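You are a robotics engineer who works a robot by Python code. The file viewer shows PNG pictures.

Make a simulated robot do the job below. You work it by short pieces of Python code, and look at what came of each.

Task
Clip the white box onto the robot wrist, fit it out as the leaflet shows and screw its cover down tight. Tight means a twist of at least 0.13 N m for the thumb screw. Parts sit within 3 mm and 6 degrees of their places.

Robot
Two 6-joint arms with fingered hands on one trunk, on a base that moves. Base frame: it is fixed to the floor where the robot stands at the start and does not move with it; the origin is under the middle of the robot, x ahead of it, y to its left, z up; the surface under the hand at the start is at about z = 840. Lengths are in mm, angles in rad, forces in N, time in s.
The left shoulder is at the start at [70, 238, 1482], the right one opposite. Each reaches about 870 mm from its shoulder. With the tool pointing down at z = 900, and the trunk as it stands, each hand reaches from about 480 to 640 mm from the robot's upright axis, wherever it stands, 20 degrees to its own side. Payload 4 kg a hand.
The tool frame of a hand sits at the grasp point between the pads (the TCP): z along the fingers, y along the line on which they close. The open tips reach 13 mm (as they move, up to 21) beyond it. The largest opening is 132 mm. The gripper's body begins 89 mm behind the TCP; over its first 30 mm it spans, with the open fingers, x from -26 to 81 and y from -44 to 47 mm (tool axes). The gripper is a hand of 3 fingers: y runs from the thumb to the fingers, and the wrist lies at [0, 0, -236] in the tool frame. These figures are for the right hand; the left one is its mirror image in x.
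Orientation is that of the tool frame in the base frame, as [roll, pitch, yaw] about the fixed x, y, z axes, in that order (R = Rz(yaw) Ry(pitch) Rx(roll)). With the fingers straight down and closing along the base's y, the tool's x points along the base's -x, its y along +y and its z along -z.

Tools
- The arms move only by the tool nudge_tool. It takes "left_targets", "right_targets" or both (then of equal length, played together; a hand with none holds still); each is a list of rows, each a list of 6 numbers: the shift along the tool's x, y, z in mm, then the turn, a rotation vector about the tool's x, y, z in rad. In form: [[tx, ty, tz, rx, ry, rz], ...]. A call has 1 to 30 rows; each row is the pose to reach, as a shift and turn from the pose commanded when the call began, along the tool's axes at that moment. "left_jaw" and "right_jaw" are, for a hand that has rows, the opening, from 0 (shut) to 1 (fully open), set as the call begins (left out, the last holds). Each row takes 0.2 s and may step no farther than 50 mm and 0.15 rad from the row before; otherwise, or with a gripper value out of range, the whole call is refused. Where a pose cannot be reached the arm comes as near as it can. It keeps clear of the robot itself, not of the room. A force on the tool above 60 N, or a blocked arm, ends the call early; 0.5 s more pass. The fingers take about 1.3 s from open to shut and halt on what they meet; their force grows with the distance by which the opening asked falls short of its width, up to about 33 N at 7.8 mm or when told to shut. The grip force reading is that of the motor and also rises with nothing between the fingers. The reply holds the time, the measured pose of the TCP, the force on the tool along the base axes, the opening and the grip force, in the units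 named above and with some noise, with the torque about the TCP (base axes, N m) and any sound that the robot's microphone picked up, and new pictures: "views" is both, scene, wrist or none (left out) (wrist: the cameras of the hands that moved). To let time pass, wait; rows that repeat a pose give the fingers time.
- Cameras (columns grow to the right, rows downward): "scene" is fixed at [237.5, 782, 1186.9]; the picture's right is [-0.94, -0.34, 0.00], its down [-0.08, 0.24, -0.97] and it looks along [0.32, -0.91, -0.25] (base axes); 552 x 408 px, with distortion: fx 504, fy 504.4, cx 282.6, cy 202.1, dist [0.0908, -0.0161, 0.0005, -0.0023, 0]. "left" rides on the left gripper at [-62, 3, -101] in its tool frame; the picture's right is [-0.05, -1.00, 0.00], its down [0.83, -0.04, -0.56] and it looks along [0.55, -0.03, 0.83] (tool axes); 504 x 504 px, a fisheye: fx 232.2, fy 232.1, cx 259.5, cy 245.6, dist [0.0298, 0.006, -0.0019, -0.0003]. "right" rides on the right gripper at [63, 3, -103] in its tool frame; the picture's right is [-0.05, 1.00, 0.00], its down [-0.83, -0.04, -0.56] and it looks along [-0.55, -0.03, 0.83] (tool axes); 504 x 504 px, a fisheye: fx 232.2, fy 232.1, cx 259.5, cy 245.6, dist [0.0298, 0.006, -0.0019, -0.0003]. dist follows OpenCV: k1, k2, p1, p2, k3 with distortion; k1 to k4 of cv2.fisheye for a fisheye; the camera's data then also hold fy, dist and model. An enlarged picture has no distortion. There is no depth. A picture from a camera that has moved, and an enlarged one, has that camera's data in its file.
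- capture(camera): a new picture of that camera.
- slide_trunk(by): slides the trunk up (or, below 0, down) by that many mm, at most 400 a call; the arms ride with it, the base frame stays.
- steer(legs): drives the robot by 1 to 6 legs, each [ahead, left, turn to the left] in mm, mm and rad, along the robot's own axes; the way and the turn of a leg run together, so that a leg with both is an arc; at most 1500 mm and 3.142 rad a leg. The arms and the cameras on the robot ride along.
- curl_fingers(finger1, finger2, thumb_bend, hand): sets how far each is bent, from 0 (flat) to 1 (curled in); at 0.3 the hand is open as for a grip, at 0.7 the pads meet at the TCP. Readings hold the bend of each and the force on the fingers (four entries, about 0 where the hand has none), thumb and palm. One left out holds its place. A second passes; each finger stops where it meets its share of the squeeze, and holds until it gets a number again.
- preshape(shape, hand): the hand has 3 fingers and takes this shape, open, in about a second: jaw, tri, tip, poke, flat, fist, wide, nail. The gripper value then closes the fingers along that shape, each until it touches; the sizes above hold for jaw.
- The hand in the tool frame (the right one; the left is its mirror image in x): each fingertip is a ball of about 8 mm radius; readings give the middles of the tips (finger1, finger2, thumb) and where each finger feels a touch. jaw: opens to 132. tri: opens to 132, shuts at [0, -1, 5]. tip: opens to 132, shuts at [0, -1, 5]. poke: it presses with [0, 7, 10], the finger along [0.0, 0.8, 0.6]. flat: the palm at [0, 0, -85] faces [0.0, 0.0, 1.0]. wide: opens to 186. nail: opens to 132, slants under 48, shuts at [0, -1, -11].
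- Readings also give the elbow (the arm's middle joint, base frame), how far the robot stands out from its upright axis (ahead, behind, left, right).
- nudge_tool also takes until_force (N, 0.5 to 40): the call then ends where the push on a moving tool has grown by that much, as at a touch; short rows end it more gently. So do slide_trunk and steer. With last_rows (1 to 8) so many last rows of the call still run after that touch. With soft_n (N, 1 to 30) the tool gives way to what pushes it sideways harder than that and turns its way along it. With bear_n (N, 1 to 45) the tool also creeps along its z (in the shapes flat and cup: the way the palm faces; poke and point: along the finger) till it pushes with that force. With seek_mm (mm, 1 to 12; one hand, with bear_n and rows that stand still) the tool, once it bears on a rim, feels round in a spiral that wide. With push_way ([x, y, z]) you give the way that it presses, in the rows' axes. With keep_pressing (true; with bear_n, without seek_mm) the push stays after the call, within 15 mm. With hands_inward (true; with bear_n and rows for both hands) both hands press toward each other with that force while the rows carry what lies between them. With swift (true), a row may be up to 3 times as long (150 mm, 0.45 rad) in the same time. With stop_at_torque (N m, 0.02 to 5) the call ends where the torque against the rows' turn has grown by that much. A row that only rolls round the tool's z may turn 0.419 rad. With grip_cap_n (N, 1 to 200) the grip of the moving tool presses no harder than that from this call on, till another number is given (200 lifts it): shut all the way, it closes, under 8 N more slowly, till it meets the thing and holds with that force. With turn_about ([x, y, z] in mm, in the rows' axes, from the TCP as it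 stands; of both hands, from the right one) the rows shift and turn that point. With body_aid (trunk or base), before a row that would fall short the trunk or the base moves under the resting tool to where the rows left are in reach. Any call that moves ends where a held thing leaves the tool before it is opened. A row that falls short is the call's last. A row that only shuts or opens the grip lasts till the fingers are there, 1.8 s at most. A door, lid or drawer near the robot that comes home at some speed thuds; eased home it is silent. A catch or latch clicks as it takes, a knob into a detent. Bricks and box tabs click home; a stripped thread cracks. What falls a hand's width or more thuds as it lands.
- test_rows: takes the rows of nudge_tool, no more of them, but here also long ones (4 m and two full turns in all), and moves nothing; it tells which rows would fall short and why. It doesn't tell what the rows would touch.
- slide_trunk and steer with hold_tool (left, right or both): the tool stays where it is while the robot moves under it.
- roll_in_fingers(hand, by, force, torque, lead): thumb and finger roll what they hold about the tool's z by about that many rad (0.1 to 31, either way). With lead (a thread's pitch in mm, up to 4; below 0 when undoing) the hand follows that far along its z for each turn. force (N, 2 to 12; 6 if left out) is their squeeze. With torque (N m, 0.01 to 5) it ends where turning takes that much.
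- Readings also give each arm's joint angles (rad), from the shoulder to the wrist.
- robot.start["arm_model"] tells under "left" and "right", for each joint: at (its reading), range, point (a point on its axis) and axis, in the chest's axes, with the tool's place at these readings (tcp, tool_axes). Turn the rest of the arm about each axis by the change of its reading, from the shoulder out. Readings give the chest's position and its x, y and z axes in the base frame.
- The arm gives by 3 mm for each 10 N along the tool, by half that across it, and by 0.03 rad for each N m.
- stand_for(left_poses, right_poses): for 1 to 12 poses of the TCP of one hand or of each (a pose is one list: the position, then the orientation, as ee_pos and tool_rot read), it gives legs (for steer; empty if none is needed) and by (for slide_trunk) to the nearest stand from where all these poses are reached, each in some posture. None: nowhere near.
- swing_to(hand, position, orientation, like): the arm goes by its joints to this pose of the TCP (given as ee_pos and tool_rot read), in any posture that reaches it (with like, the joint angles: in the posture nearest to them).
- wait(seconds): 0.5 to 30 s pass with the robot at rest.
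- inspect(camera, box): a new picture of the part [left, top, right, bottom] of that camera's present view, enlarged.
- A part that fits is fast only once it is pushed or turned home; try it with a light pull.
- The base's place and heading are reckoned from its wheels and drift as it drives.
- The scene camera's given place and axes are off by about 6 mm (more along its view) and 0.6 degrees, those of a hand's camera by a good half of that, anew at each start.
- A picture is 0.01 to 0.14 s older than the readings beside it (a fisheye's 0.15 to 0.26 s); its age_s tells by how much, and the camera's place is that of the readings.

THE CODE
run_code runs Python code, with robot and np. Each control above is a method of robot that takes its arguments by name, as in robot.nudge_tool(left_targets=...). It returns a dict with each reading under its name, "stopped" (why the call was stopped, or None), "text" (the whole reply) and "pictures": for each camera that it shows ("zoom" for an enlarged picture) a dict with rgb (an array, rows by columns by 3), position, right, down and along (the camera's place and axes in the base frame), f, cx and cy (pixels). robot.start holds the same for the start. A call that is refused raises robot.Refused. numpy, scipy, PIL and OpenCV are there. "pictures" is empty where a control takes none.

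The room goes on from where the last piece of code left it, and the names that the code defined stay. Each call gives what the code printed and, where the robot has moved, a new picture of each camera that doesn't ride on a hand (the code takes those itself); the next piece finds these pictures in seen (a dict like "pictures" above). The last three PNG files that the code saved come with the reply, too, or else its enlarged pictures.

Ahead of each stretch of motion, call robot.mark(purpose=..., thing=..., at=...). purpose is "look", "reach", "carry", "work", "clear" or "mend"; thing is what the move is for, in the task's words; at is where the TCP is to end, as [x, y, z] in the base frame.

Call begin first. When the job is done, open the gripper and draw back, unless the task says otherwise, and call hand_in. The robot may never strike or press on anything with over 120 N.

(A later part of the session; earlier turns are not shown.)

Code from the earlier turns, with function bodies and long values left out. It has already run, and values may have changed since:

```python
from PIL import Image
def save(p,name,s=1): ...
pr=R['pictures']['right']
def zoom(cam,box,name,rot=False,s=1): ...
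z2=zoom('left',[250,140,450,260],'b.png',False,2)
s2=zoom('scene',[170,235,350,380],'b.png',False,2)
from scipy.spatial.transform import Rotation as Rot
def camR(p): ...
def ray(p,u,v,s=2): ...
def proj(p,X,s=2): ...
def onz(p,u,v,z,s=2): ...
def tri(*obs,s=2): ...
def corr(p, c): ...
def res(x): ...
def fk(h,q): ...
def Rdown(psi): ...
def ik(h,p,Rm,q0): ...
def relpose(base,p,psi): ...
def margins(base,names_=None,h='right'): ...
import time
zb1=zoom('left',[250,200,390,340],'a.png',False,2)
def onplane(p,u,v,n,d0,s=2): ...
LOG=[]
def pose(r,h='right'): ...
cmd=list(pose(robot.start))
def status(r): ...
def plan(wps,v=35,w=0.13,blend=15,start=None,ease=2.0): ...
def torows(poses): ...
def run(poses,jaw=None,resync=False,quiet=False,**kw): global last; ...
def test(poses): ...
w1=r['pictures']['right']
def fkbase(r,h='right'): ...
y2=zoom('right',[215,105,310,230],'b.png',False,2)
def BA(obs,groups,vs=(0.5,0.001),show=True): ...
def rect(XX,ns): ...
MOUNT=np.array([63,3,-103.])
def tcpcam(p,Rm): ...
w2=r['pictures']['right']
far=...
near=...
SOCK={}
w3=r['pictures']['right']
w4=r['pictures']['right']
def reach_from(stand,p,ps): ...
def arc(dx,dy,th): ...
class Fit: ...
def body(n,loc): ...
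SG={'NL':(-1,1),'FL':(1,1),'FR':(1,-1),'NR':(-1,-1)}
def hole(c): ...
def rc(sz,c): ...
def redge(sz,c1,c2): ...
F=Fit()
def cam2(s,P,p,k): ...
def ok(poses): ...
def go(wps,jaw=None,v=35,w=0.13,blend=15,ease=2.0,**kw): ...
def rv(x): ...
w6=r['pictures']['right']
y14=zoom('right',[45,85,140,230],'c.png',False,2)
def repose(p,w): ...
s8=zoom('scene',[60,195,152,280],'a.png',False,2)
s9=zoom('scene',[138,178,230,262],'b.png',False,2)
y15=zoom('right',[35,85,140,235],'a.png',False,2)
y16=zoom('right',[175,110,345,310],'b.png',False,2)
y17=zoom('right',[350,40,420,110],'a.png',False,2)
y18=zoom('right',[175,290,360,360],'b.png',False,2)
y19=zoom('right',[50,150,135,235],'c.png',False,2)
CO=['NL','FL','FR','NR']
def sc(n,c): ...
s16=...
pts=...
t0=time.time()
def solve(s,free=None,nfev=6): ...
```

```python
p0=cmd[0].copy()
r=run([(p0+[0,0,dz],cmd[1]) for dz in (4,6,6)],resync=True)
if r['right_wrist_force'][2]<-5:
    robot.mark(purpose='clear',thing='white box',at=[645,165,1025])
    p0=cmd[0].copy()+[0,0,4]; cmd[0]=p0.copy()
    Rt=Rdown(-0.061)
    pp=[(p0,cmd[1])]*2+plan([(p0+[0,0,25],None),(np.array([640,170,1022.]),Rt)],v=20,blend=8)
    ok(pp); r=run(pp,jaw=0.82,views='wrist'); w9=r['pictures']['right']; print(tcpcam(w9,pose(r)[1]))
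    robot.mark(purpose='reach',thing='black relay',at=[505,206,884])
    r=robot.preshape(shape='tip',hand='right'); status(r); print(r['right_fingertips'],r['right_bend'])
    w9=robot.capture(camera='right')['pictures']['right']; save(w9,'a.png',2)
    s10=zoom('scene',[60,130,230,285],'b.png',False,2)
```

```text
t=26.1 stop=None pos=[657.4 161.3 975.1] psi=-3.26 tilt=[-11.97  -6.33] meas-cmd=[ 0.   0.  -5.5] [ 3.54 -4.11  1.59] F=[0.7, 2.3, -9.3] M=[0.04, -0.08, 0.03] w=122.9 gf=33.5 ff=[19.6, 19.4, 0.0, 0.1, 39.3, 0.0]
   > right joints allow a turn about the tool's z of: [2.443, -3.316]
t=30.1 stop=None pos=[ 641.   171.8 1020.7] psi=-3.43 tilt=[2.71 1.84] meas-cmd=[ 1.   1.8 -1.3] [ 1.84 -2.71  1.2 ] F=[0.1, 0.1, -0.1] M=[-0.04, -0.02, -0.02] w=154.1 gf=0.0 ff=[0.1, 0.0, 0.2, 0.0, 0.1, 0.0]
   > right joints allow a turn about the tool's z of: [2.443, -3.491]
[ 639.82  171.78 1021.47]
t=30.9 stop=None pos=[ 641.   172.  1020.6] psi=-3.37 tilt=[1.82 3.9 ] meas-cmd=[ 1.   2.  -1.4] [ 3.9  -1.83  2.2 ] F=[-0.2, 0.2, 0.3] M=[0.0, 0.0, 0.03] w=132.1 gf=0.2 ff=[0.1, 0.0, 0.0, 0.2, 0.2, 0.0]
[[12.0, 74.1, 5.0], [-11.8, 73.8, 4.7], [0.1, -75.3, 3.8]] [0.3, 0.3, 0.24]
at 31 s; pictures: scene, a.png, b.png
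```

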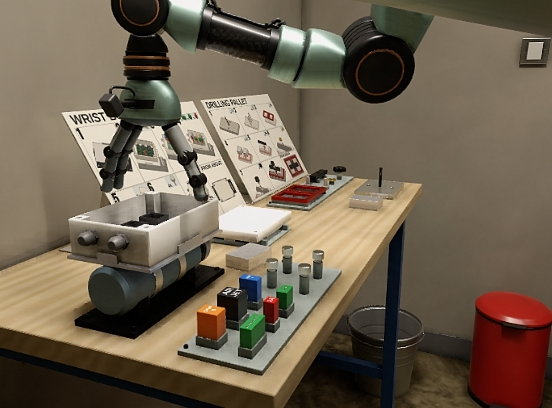

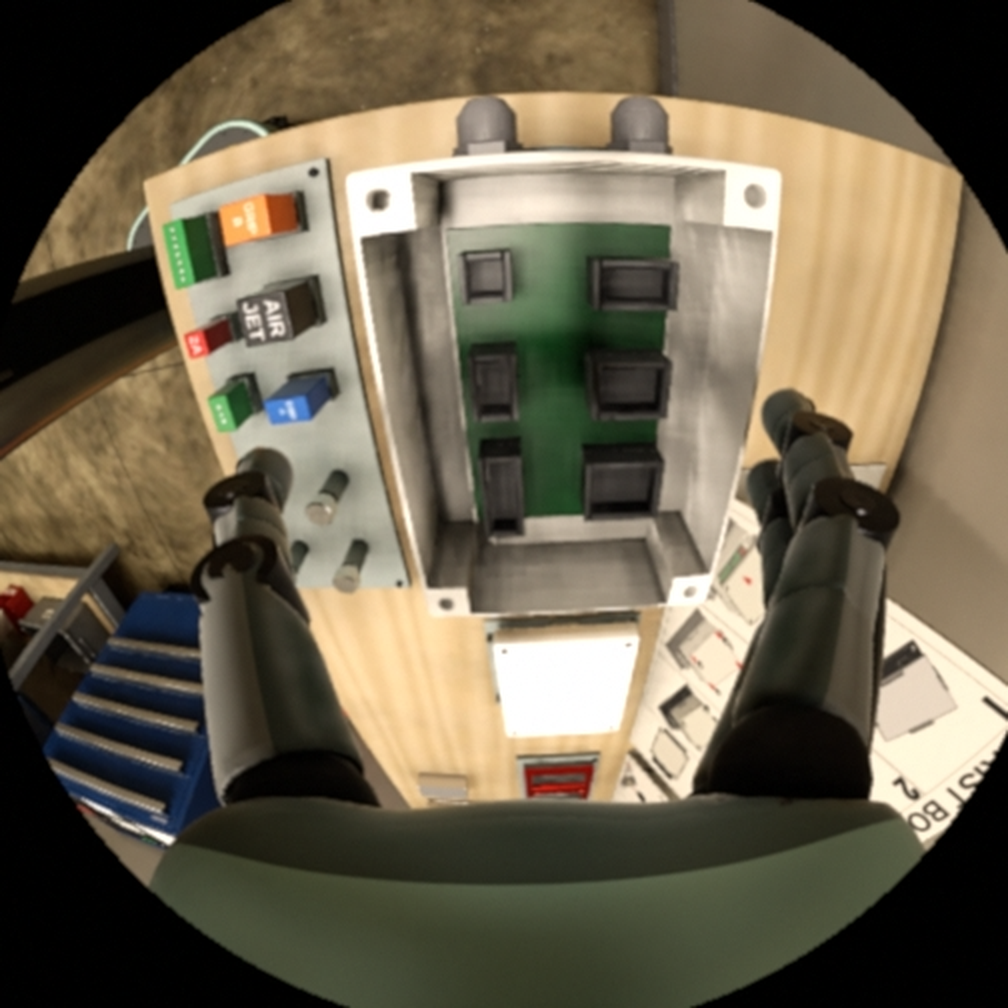

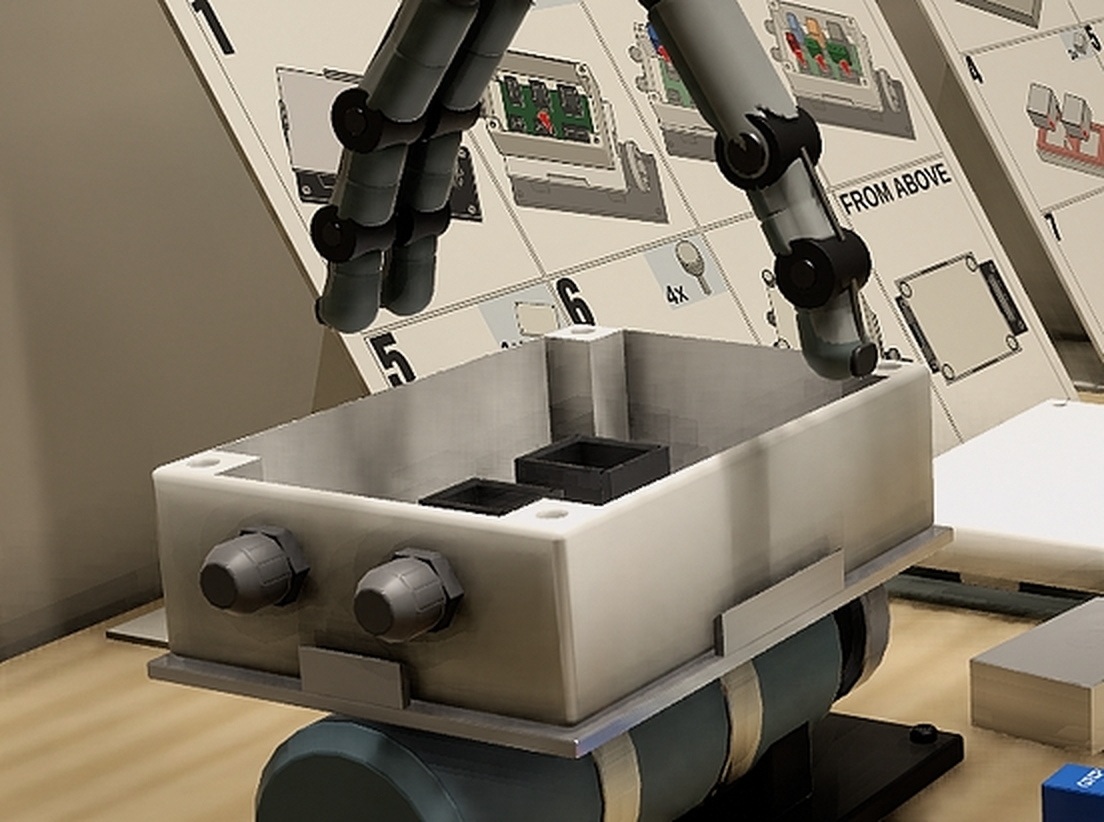

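```python
def part(n): return body('tray',F.p['P'+n][:3])(F.p)
def sock(n): return body('boxP',F.p['S'+n][:3])(F.p)
for n in far: print(n,part(n),sock(n))
R0=Rdown(-0.0612)
pb=part('black')
r=go([(np.array([530,198,1015.]),R0),(np.r_[pb[:2],970],R0),(np.r_[pb[:2],918],R0)],jaw=44/132,blend=20,views='wrist'); print(r['right_fingertips'],r['right_bend'])
w=r['pictures']['right']; save(w,'a.png',2); print(tcpcam(w,pose(r)[1]))
y20=zoom('right',[170,150,350,330],'b.png',False,2)
s11=zoom('scene',[170,190,320,330],'c.png',False,2)
```

```text
red [450.44 202.46 885.06] [631.47 213.45 955.43]
blue [501.43 151.32 889.16] [684.13 206.17 955.07]
g3 [447.41 154.4  880.96] [628.86 171.35 955.13]
orange [508.14 260.8  889.17] [681.56 165.07 954.85]
g7 [453.61 257.02 880.88] [625.59 120.02 954.48]
black [504.61 206.12 889.09] [678.63 118.28 955.18]
t=33.2 stop=None pos=[504.7 208.  915.8] psi=-3.37 tilt=[1.71 1.9 ] meas-cmd=[ 0.09  1.88 -2.2 ] [ 1.9  -1.71  2.4 ] F=[0.3, 0.2, 1.0] M=[0.0, -0.03, -0.02] w=38.9 gf=0.1 ff=[0.0, 0.1, 0.0, 0.1, 0.0, 0.0]
   > right joints allow a turn about the tool's z of: [2.443, -3.491]
[[12.1, 25.6, 4.4], [-11.3, 25.6, 3.8], [0.4, -27.1, 3.1]] [0.6, 0.6, 0.58]
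[502.48 208.68 916.97]
at 33 s; pictures: scene, a.png, b.png, c.png
```

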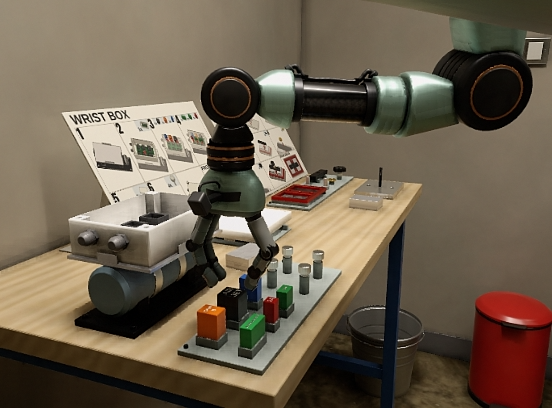

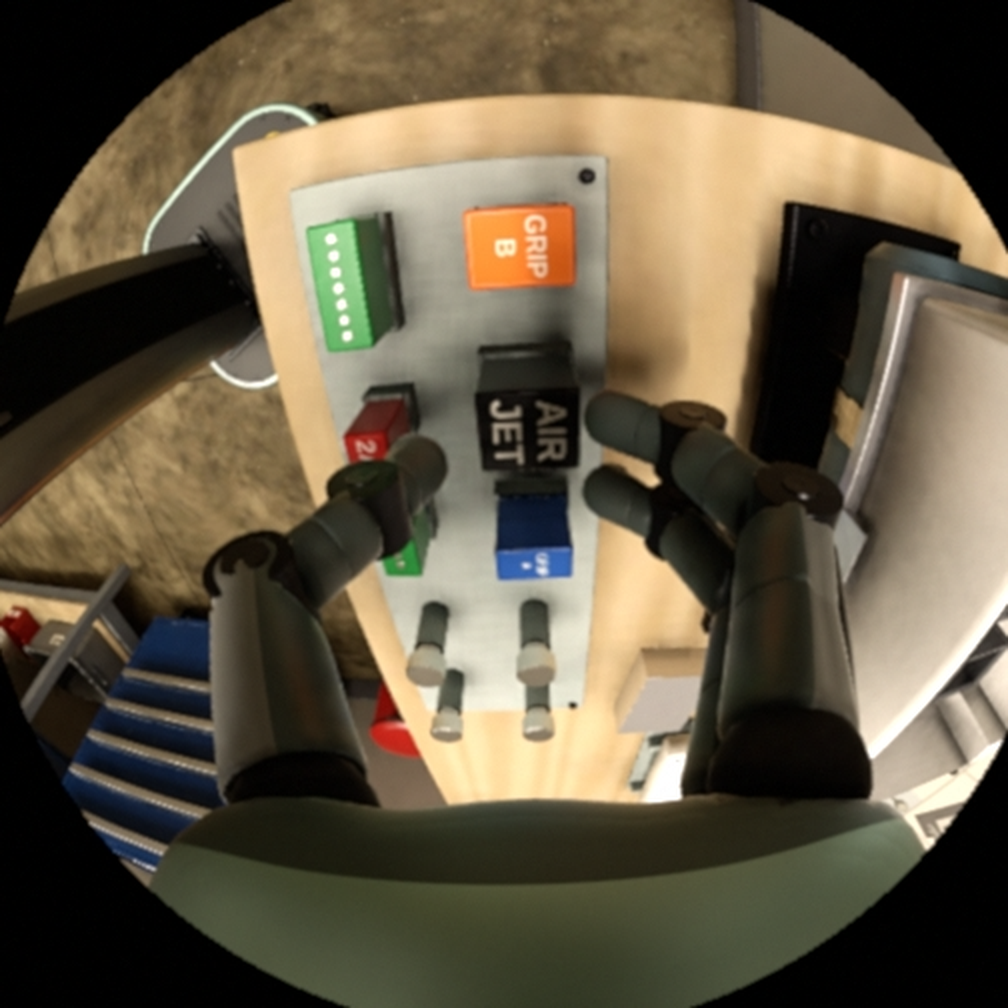

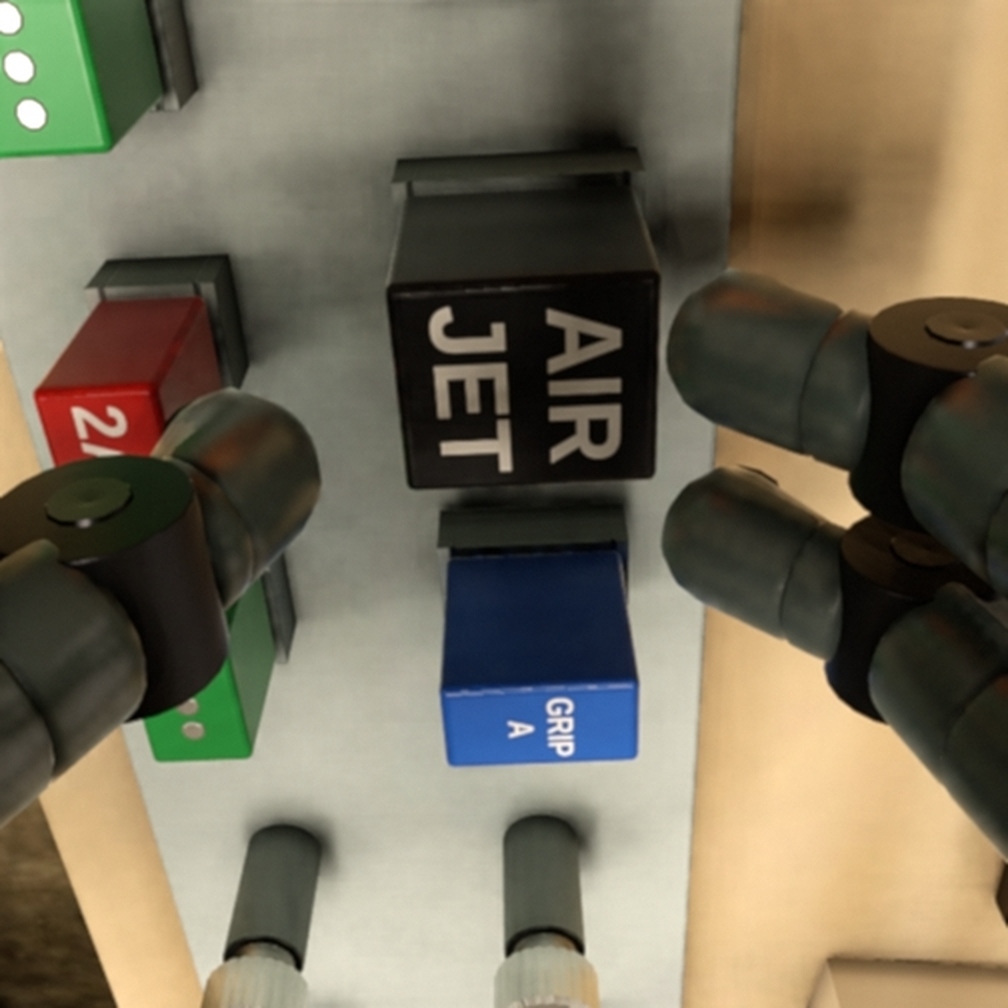

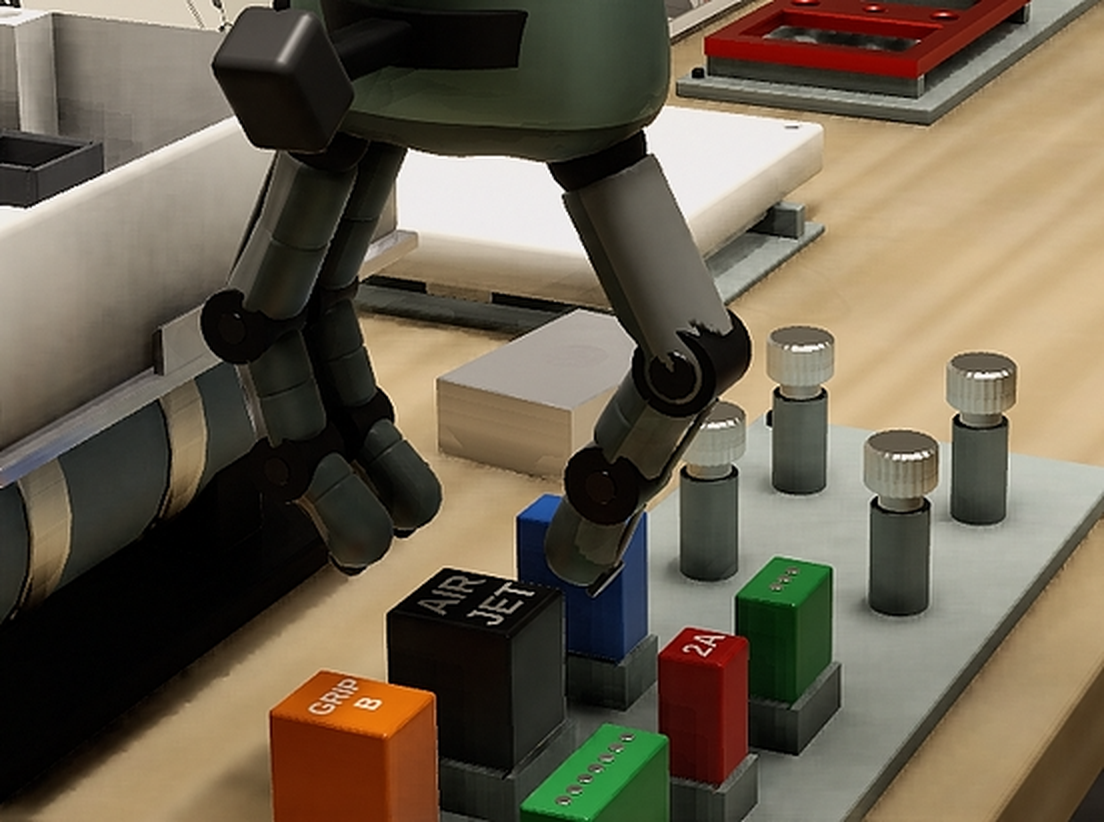

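```python
from PIL import ImageDraw
# camera axes in the tool frame, from readings averaged
prs=[(robot.start,pr)]+list(zip(LOG[:5],[w1,w2,w3,w4,w6]))+[(r,w)]
Rs=Rot.from_matrix([pose(a)[1].T@camR(b).T for a,b in prs]); RCT=Rs.mean().as_matrix(); print(RCT.T.round(4).tolist())
D=np.array([pose(a)[1].T@(np.array(b['position'])-pose(a)[0]) for a,b in prs]); print(D,D[1:].mean(0))
def toolcam(p,c=None,pos=None):
    q={k:v for k,v in p.items() if k!='rgb'}; q['position']=np.array(MOUNT if pos is None else pos); q['right'],q['down'],q['along']=RCT.T
    return corr(q,c) if c is not None else q
def ball(dr,q,c,rad,col):
    o=np.array(q['position']); d=np.array(c)-o; L=np.linalg.norm(d); d/=L; a=np.cross(d,[0,1,0.]); a/=np.linalg.norm(a); b=np.cross(d,a)
    t=np.linspace(0,2*np.pi,60); X=c+(rad/np.sqrt(1-(rad/L)**2))*(np.outer(np.cos(t),a)+np.outer(np.sin(t),b))
    dr.line([tuple(x) for x in proj(q,X)],fill=col,width=1)
def big(p,g=1):
    a=(255*(p['rgb']/255.)**(1/g)).astype(np.uint8); im=Image.fromarray(a); return im.resize((im.width*2,im.height*2),Image.LANCZOS)
im=big(y20,1.5); dr=ImageDraw.Draw(im)
for t in r['right_fingertips']:
    ball(dr,toolcam(y20),t,8,(255,0,0)); ball(dr,toolcam(y20,F.p['cR']),t,8,(0,255,0))
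im.save('a.png')
```

```text
[[-0.0526, 0.9986, 0.0008], [-0.8308, -0.0434, -0.555], [-0.5541, -0.0298, 0.8319]]
[[  66.71    3.08 -103.37]
 [  64.      3.55 -105.93]
 [  62.6     3.51 -104.02]
 [  62.96    2.4  -102.92]
 [  63.22    2.98 -103.85]
 [  64.58    2.78 -103.78]
 [  63.55    0.74 -104.17]] [  63.49    2.66 -104.11]
at 33 s; pictures: a.png
```

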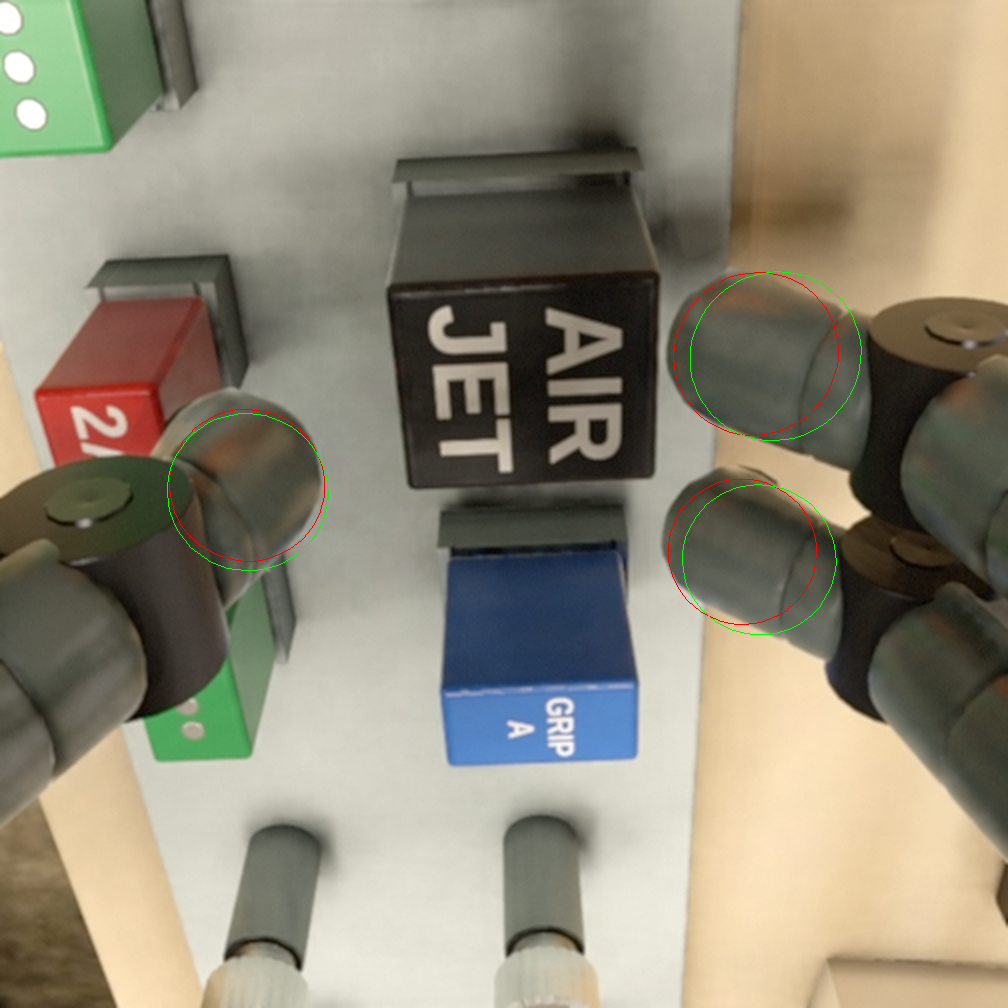

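```python
tiles=[]
for p,tips in [(w1,LOG[0]['right_fingertips']),(w2,LOG[1]['right_fingertips']),(w9,[[12,74,5],[-12,74,5],[0,-75,4]]),(w,r['right_fingertips'])]:
    row=[]
    for t in (tips[2],tips[0]):
        c=proj(toolcam(p),t,1)[0].round().astype(int); S_=5
        im=Image.fromarray((255*(p['rgb']/255.)**.7).astype(np.uint8)).resize((504*S_,504*S_),Image.LANCZOS); dr=ImageDraw.Draw(im)
        for tt in tips:
          for cc,col in((None,(255,0,0)),(F.p['cR'],(0,255,0))):
            q=toolcam(p,cc); o=np.array(q['position']); d=np.array(tt)-o; L=np.linalg.norm(d); d/=L; a=np.cross(d,[0,1,0.]); a/=np.linalg.norm(a); b=np.cross(d,a); th=np.linspace(0,2*np.pi,60)
            dr.line([tuple(x) for x in proj(q,tt+8*(np.outer(np.cos(th),a)+np.outer(np.sin(th),b)),S_)],fill=col)
        row.append(np.array(im.crop(((c[0]-30)*S_,(c[1]-25)*S_,(c[0]+30)*S_,(c[1]+60)*S_))))
    tiles.append(np.vstack(row))
Image.fromarray(np.hstack(tiles)).save('a.png')
```

```text
at 33 s; pictures: a.png
```

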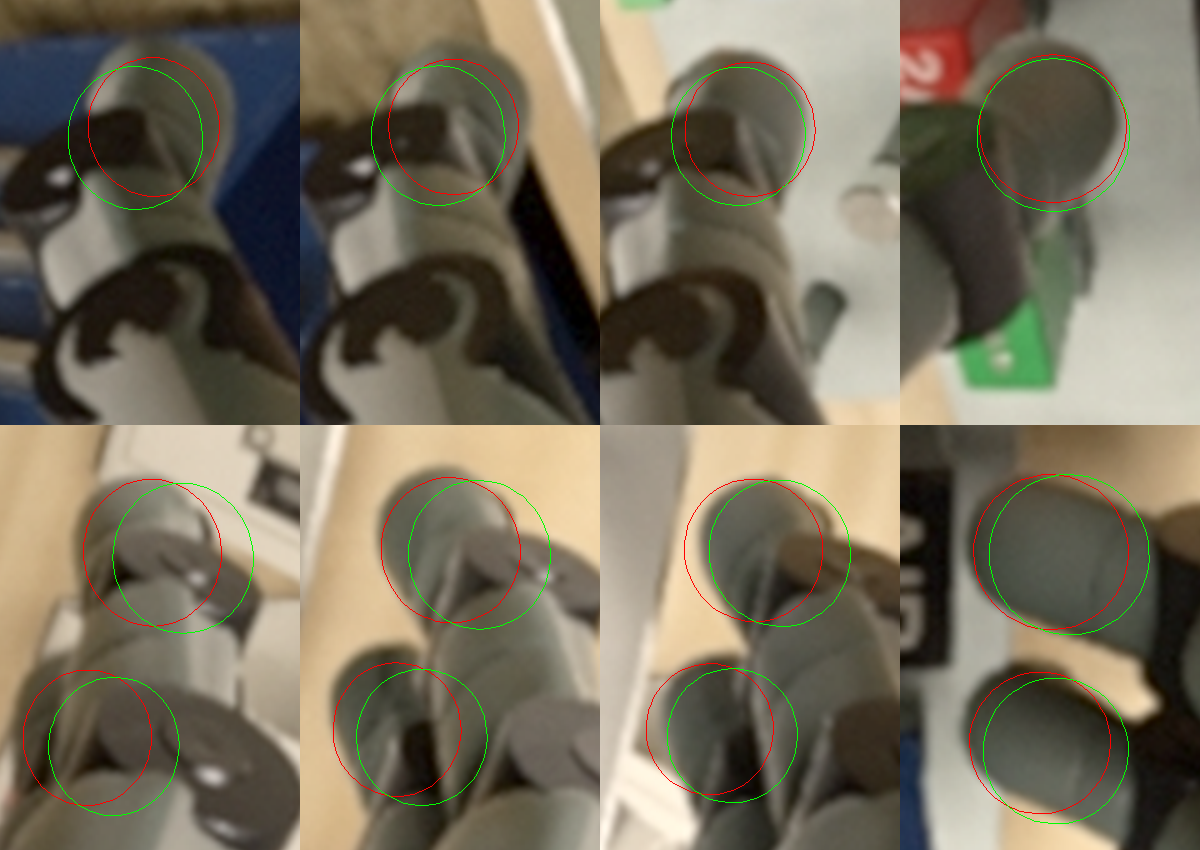

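```python
fish={k:v for k,v in w.items() if k!='rgb'}
TIPS=np.array([[12,102,-12],[0,-100.5,-15],[12,74,5],[0,-75,4],[12,25.6,4.4],[-12,25.6,4],[0,-27,3.5]])
TIPUV=proj(toolcam(fish),TIPS,1)+[0,-1.8]
F.extra.append(lambda P:((proj(toolcam(fish,P['cR']),TIPS,1)-TIPUV)/2.0).ravel())
def obpart(n,p,cs,sg=2.5):
    for c,uv in cs.items(): F.ob('P'+n+c,body('tray',sc('P'+n,c)),'R',p,*uv,sg)
obpart('black',y20,dict(NL=(387,285),FL=(660,270),FR=(655,478),NR=(409,490)))
obpart('blue',y20,dict(NL=(441,688),FL=(638,681),FR=(638,757),NR=(449,767)))
obpart('red',y20,dict(NL=(36,388),FL=(157,383))); obpart('g7',y20,dict(FR=(110,151))); obpart('g3',y20,dict(FR=(251,758),NR=(154,761)))
obpart('orange',w,dict(NL=(465,208),FL=(575,204),FR=(575,285),NR=(471,290)),1.5)
F.ob('g7',lambda P:P['g7'],'R',w,338,289,1.5)
for n,u,v in [('sc1',537,668),('sc2',539,728),('sc3',427,670),('sc4',447,729)]: F.ob(n,(lambda n:lambda P:P[n])(n),'R',w,u,v,2)
for c,u,v in [('FL',607,157),('NL',292,190)]: F.ob('t'+c,body('tray',rc('tsz',c)),'R',w,u,v,1.5)
for c,u,v in [('NL',377,201),('FL',756,195),('FR',689,591),('NR',446,603)]: F.ob('hP'+c,body('boxP',hole(c)),'R',w9,u,v,1.2)
for c,u,v in [('NL',504,651),('FL',625,646)]: F.ob('c'+c,body('cover',hole(c)),'R',w9,u,v,1.2)
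obpart('black',w9,dict(NL=(236,298),FL=(286,293),FR=(292,339),NR=(244,344)),2)
for n in F.p:
    if n.startswith('v'): F.sig[n]=np.array([1.]*3+[.002]*3)
print(F.solve()); F.report(4.5,only=[n for n in F.p if n[0] not in 'PS'])
def toolest(p):
    q=corr(p,F.p[F.vk(p)]) if F.vk(p) in F.p else p
    Rm=camR(q).T@RCT.T; return np.array(q['position'])-Rm@MOUNT,Rm
for n in far: print(n,part(n),sock(n))
te=toolest(w); print('tool',te[0],Rot.from_matrix(te[1]@Rdown(F.p['tray'][3]).T).as_rotvec()*1000,'ee',pose(r)[0])
```

```text
187.39413915006148
[('pNR', 'R1', [4.9, 3.4]), ('bNL', 'S', [-4.9, -0.4]), ('pFR', 'S', [-7.3, 1.6]), ('pNR', 'S', [-5.3, 0.8]), ('pNR', 'R', [-3.0, 5.8]), ('hNL', 'S', [5.8, -0.9]), ('hFL', 'S', [5.2, 1.4]), ('pNR', 'S', [-4.8, 0.4]), ('SblackNL', 'S', [14.4, 2.0]), ('SblackFR', 'S', [-10.1, -1.8]), ('PblueFL', 'L', [5.0, 0.7]), ('sc1', 'R', [0.0, 7.5]), ('sc2', 'R', [0.2, 6.9]), ('sc3', 'R', [-1.3, 6.8]), ('sc4', 'R', [-0.1, 6.0])]
cL [  1.08   3.43 -13.32   0.6    2.21   0.86] +- [1.05 1.54 1.43 2.47 1.91 2.31]
cR [-0.59  0.6   0.5  -3.57  3.02 -0.19] +- [0.47 0.44 0.81 1.31 1.69 2.09]
cS [ 2.05  2.32  4.28 -3.48  8.65 -4.48] +- [2.02 1.06 2.53 0.81 2.51 1.1 ]
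D [ 1.07  1.76 -0.09  0.93] +- [1.23 1.01 0.64 1.95]
plate [657.04 162.23 932.65 -59.13] +- [0.67 0.74 0.91 2.69]
psz [135.81 185.75] +- [0.27 0.38]
tray [474.55 128.42 845.95 -61.22] +- [0.69 0.84 0.95 2.65]
tsz [114.71 328.56] +- [0.34 0.61]
cover [ 647.06 -182.12  874.73  -59.85] +- [1.05 0.89 0.96 2.99]
box0 [ 477.79 -301.82  891.44  -45.13] +- [1.33 0.97 0.96 3.12]
boxH [ 630.57  -54.23 1010.6     4.1    -6.38  -56.04] +- [0.82 0.76 0.9  1.88 2.55 2.9 ]
sc1 [496.43  77.19 892.66] +- [0.73 0.89 0.93]
sc2 [492.37  11.78 892.67] +- [0.79 0.92 0.94]
sc3 [441.54  80.24 892.64] +- [0.74 0.91 0.94]
sc4 [437.59  15.74 892.61] +- [0.78 0.93 0.94]
g3 [448.16 154.76 885.25] +- [0.72 0.86 0.96]
g7 [454.39 257.58 885.27] +- [0.78 0.84 0.96]
v521.5_-200.2_1193.8 [-0.09  0.64  0.49 -0.73  0.59  0.77] +- [0.76 0.73 0.65 1.55 1.41 1.5 ]
v481.3_-236.5_1104.5 [ 0.34 -0.22  0.92  1.02  0.39 -0.21] +- [0.69 0.67 0.61 1.77 1.68 1.52]
v484.0_-239.2_980.7 [-1.   -0.21 -0.64  1.54  0.03  0.34] +- [0.67 0.64 0.58 1.54 1.61 1.44]
v637.8_11.1_1104.3 [-0.3   0.95  1.18 -1.14 -0.93 -3.33] +- [0.67 0.58 0.52 1.49 1.45 1.29]
fs [ 0.  0. -0.] +- [0. 0. 0.]
boxH2 [ 655.24  161.58 1001.92    6.13   -9.55  -59.48] +- [0.67 0.73 0.89 1.81 2.61 2.83]
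v661.7_224.9_1095.5 [ 0.36 -0.62 -0.23  0.82 -0.89  0.3 ] +- [0.6  0.55 0.51 1.58 1.6  1.27]
boxP [656.91 162.54 985.37 -60.81] +- [0.64 0.69 0.88 2.59]
v665.3_227.3_1078.1 [-0.41 -0.25  0.19 -0.1   0.65  1.94] +- [0.53 0.5  0.47 1.2  1.31 1.14]
v509.0_271.2_1020.1 [ 0.43  0.49 -0.54 -1.7  -0.28  0.55] +- [0.57 0.57 0.55 1.75 1.78 1.53]
v646.4_234.4_1124.5 [-0.08 -0.53 -0.69 -0.39  0.55 -0.44] +- [0.57 0.57 0.56 1.62 1.64 1.57]
red [451.24 203.04 888.94] [632.17 214.   959.21]
blue [502.08 151.83 893.04] [684.85 206.73 958.83]
g3 [448.04 154.93 884.83] [629.57 171.88 958.9 ]
orange [508.72 261.53 892.94] [682.29 165.62 958.63]
g7 [454.34 257.5  884.65] [626.29 120.5  958.26]
black [505.32 206.67 892.95] [679.37 118.81 959.  ]
tool [502.84 208.37 917.79] [ 0.38 -0.97  2.77] ee [504.7 208.  915.8]
at 33 s; pictures: none, as the robot has not moved
```

```python
F.obs=[o for o in F.obs if not(o[0].startswith('sc') and o[3] is w)]
YAW=-0.061; R0=Rdown(YAW); EX=np.array([np.cos(YAW),np.sin(YAW),0]); EY=np.array([-np.sin(YAW),np.cos(YAW),0]); EZ=np.array([0,0,1.])
d=part('black')+0.8*EX-6*EZ-te[0]; print(d)
Rt=R0@te[1].T@cmd[1]
r=go([(cmd[0]+[d[0],d[1],-9],Rt),(cmd[0]+d,Rt)],v=12,blend=3,ease=1.5)
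r=run([(cmd[0],cmd[1])]*2,jaw=0.1,views='wrist'); print(r['right_fingertips'],r['right_bend'])
w=r['pictures']['right']; print(tcpcam(w,pose(r)[1]))
y21=zoom('right',[170,150,350,330],'b.png',False,2)
s11=zoom('scene',[180,250,290,340],'c.png',False,2)
```

```text
[  3.28  -1.75 -30.84]
t=34.7 stop=None pos=[507.6 206.7 886.3] psi=-3.77 tilt=[-0.53  1.04] meas-cmd=[-0.3   2.33 -0.86] [ 1.41 -0.45 -2.05] F=[0.7, 0.9, -0.2] M=[-0.01, -0.02, 0.01] w=43.3 gf=0.1 ff=[0.1, 0.0, 0.0, 0.1, 0.0, 0.1]
   > right joints allow a turn about the tool's z of: [2.443, -3.491]
t=36.0 stop=None pos=[506.8 205.3 886.2] psi=-3.77 tilt=[-0.53  1.04] meas-cmd=[-1.1   0.93 -0.96] [ 1.41 -0.45 -2.05] F=[-1.5, 0.3, -0.8] M=[-0.02, 0.03, 0.02] w=28.0 gf=33.2 ff=[15.9, 16.2, 0.0, 0.0, 33.1, 0.0]
   > right joints allow a turn about the tool's z of: [2.443, -3.491]
[[12.1, 21.7, 4.8], [-12.5, 22.1, 5.1], [0.0, -20.9, 3.5]] [0.62, 0.62, 0.62]
[506.91 208.44 885.54]
at 36 s; pictures: scene, b.png, c.png
```

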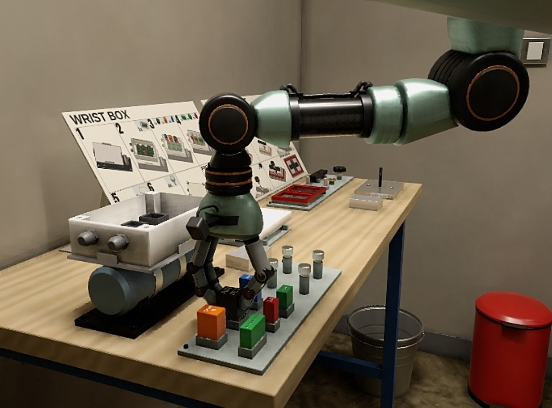

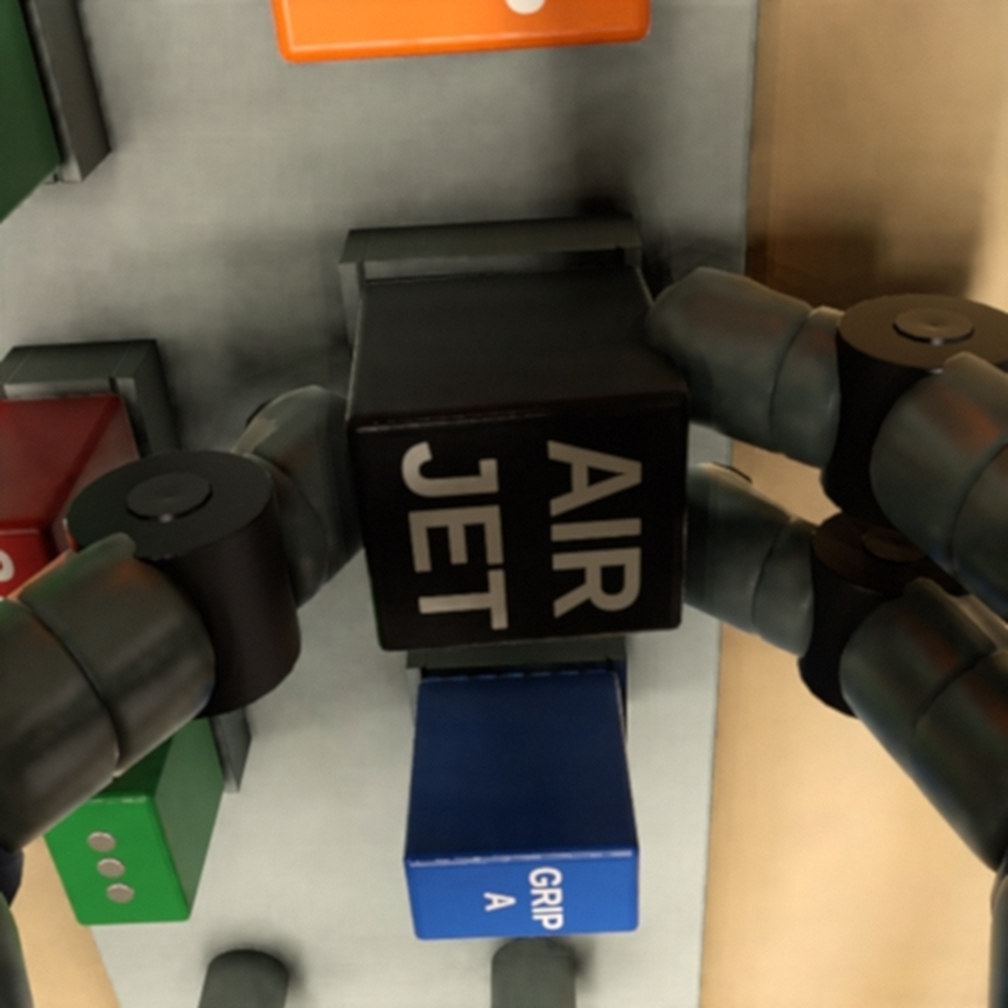

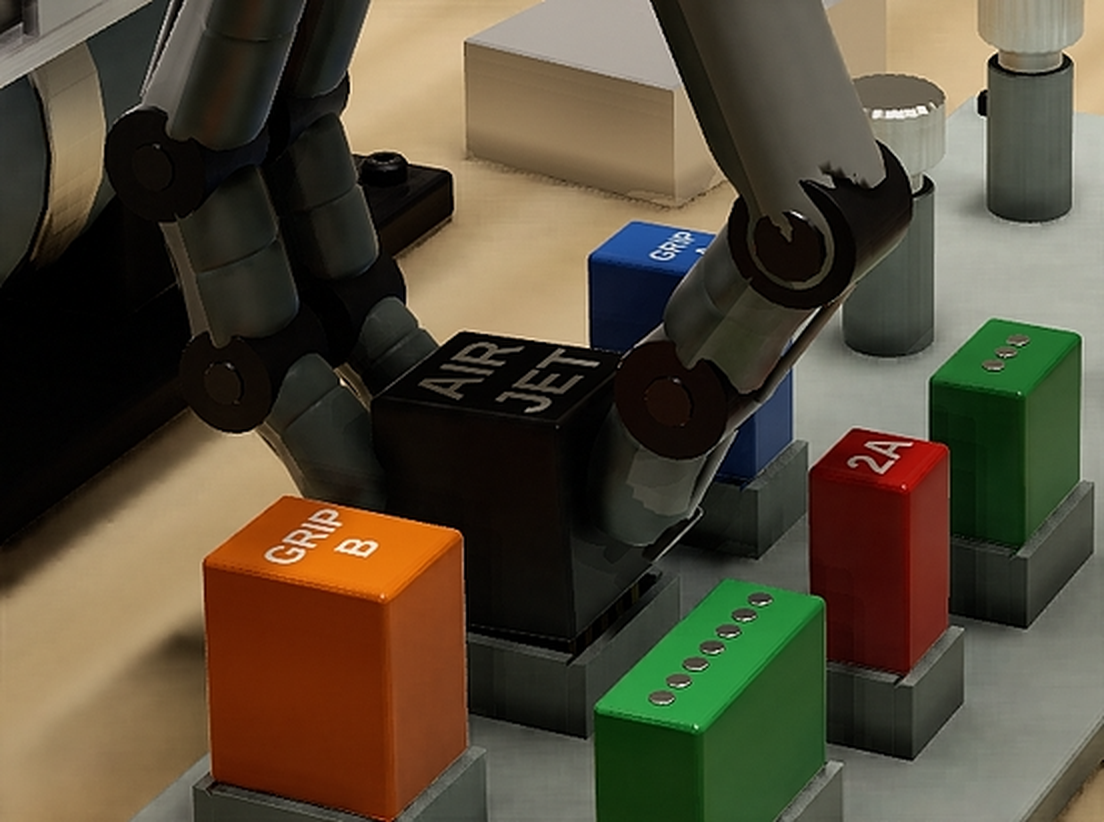

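```python
robot.mark(purpose='carry',thing='black relay',at=[680,119,992])
sb=sock('black'); p0=cmd[0].copy()
r=go([(p0+[0,0,40],None),(np.array([522,190,1000.]),None),(np.array([560,162,1038.]),None),(np.array([660,124,1040.]),None),(np.r_[sb[:2]+[1,-1],1030],None),(np.r_[sb[:2]+[1,-1],1014],None)],v=32,blend=10,ease=3,views='wrist'); print(r['right_fingertips'],r['right_joint angles'])
w=r['pictures']['right']; print(tcpcam(w,pose(r)[1])); save(w,'a.png',2)
y22=zoom('right',[195,150,325,290],'b.png',False,2)
s12=zoom('scene',[110,160,202,230],'c.png',False,2)
```

```text
t=39.2 stop=None pos=[ 680.3  119.9 1010.8] psi=-3.77 tilt=[-1.52  1.1 ] meas-cmd=[-0.07  2.09 -3.2 ] [ 1.48  0.55 -2.05] F=[-1.1, 1.3, 0.8] M=[0.0, 0.01, 0.01] w=27.9 gf=32.9 ff=[16.2, 16.0, 0.0, 0.0, 32.3, 0.1]
   > right joints allow a turn about the tool's z of: [2.443, -3.316]
[[12.1, 21.7, 4.8], [-12.5, 22.1, 5.1], [0.0, -20.9, 3.5]] [0.257, 0.529, 0.0, 1.47, 0.52, -1.738, 0.463]
[ 678.61  119.45 1011.84]
at 39 s; pictures: scene, a.png, b.png, c.png
```

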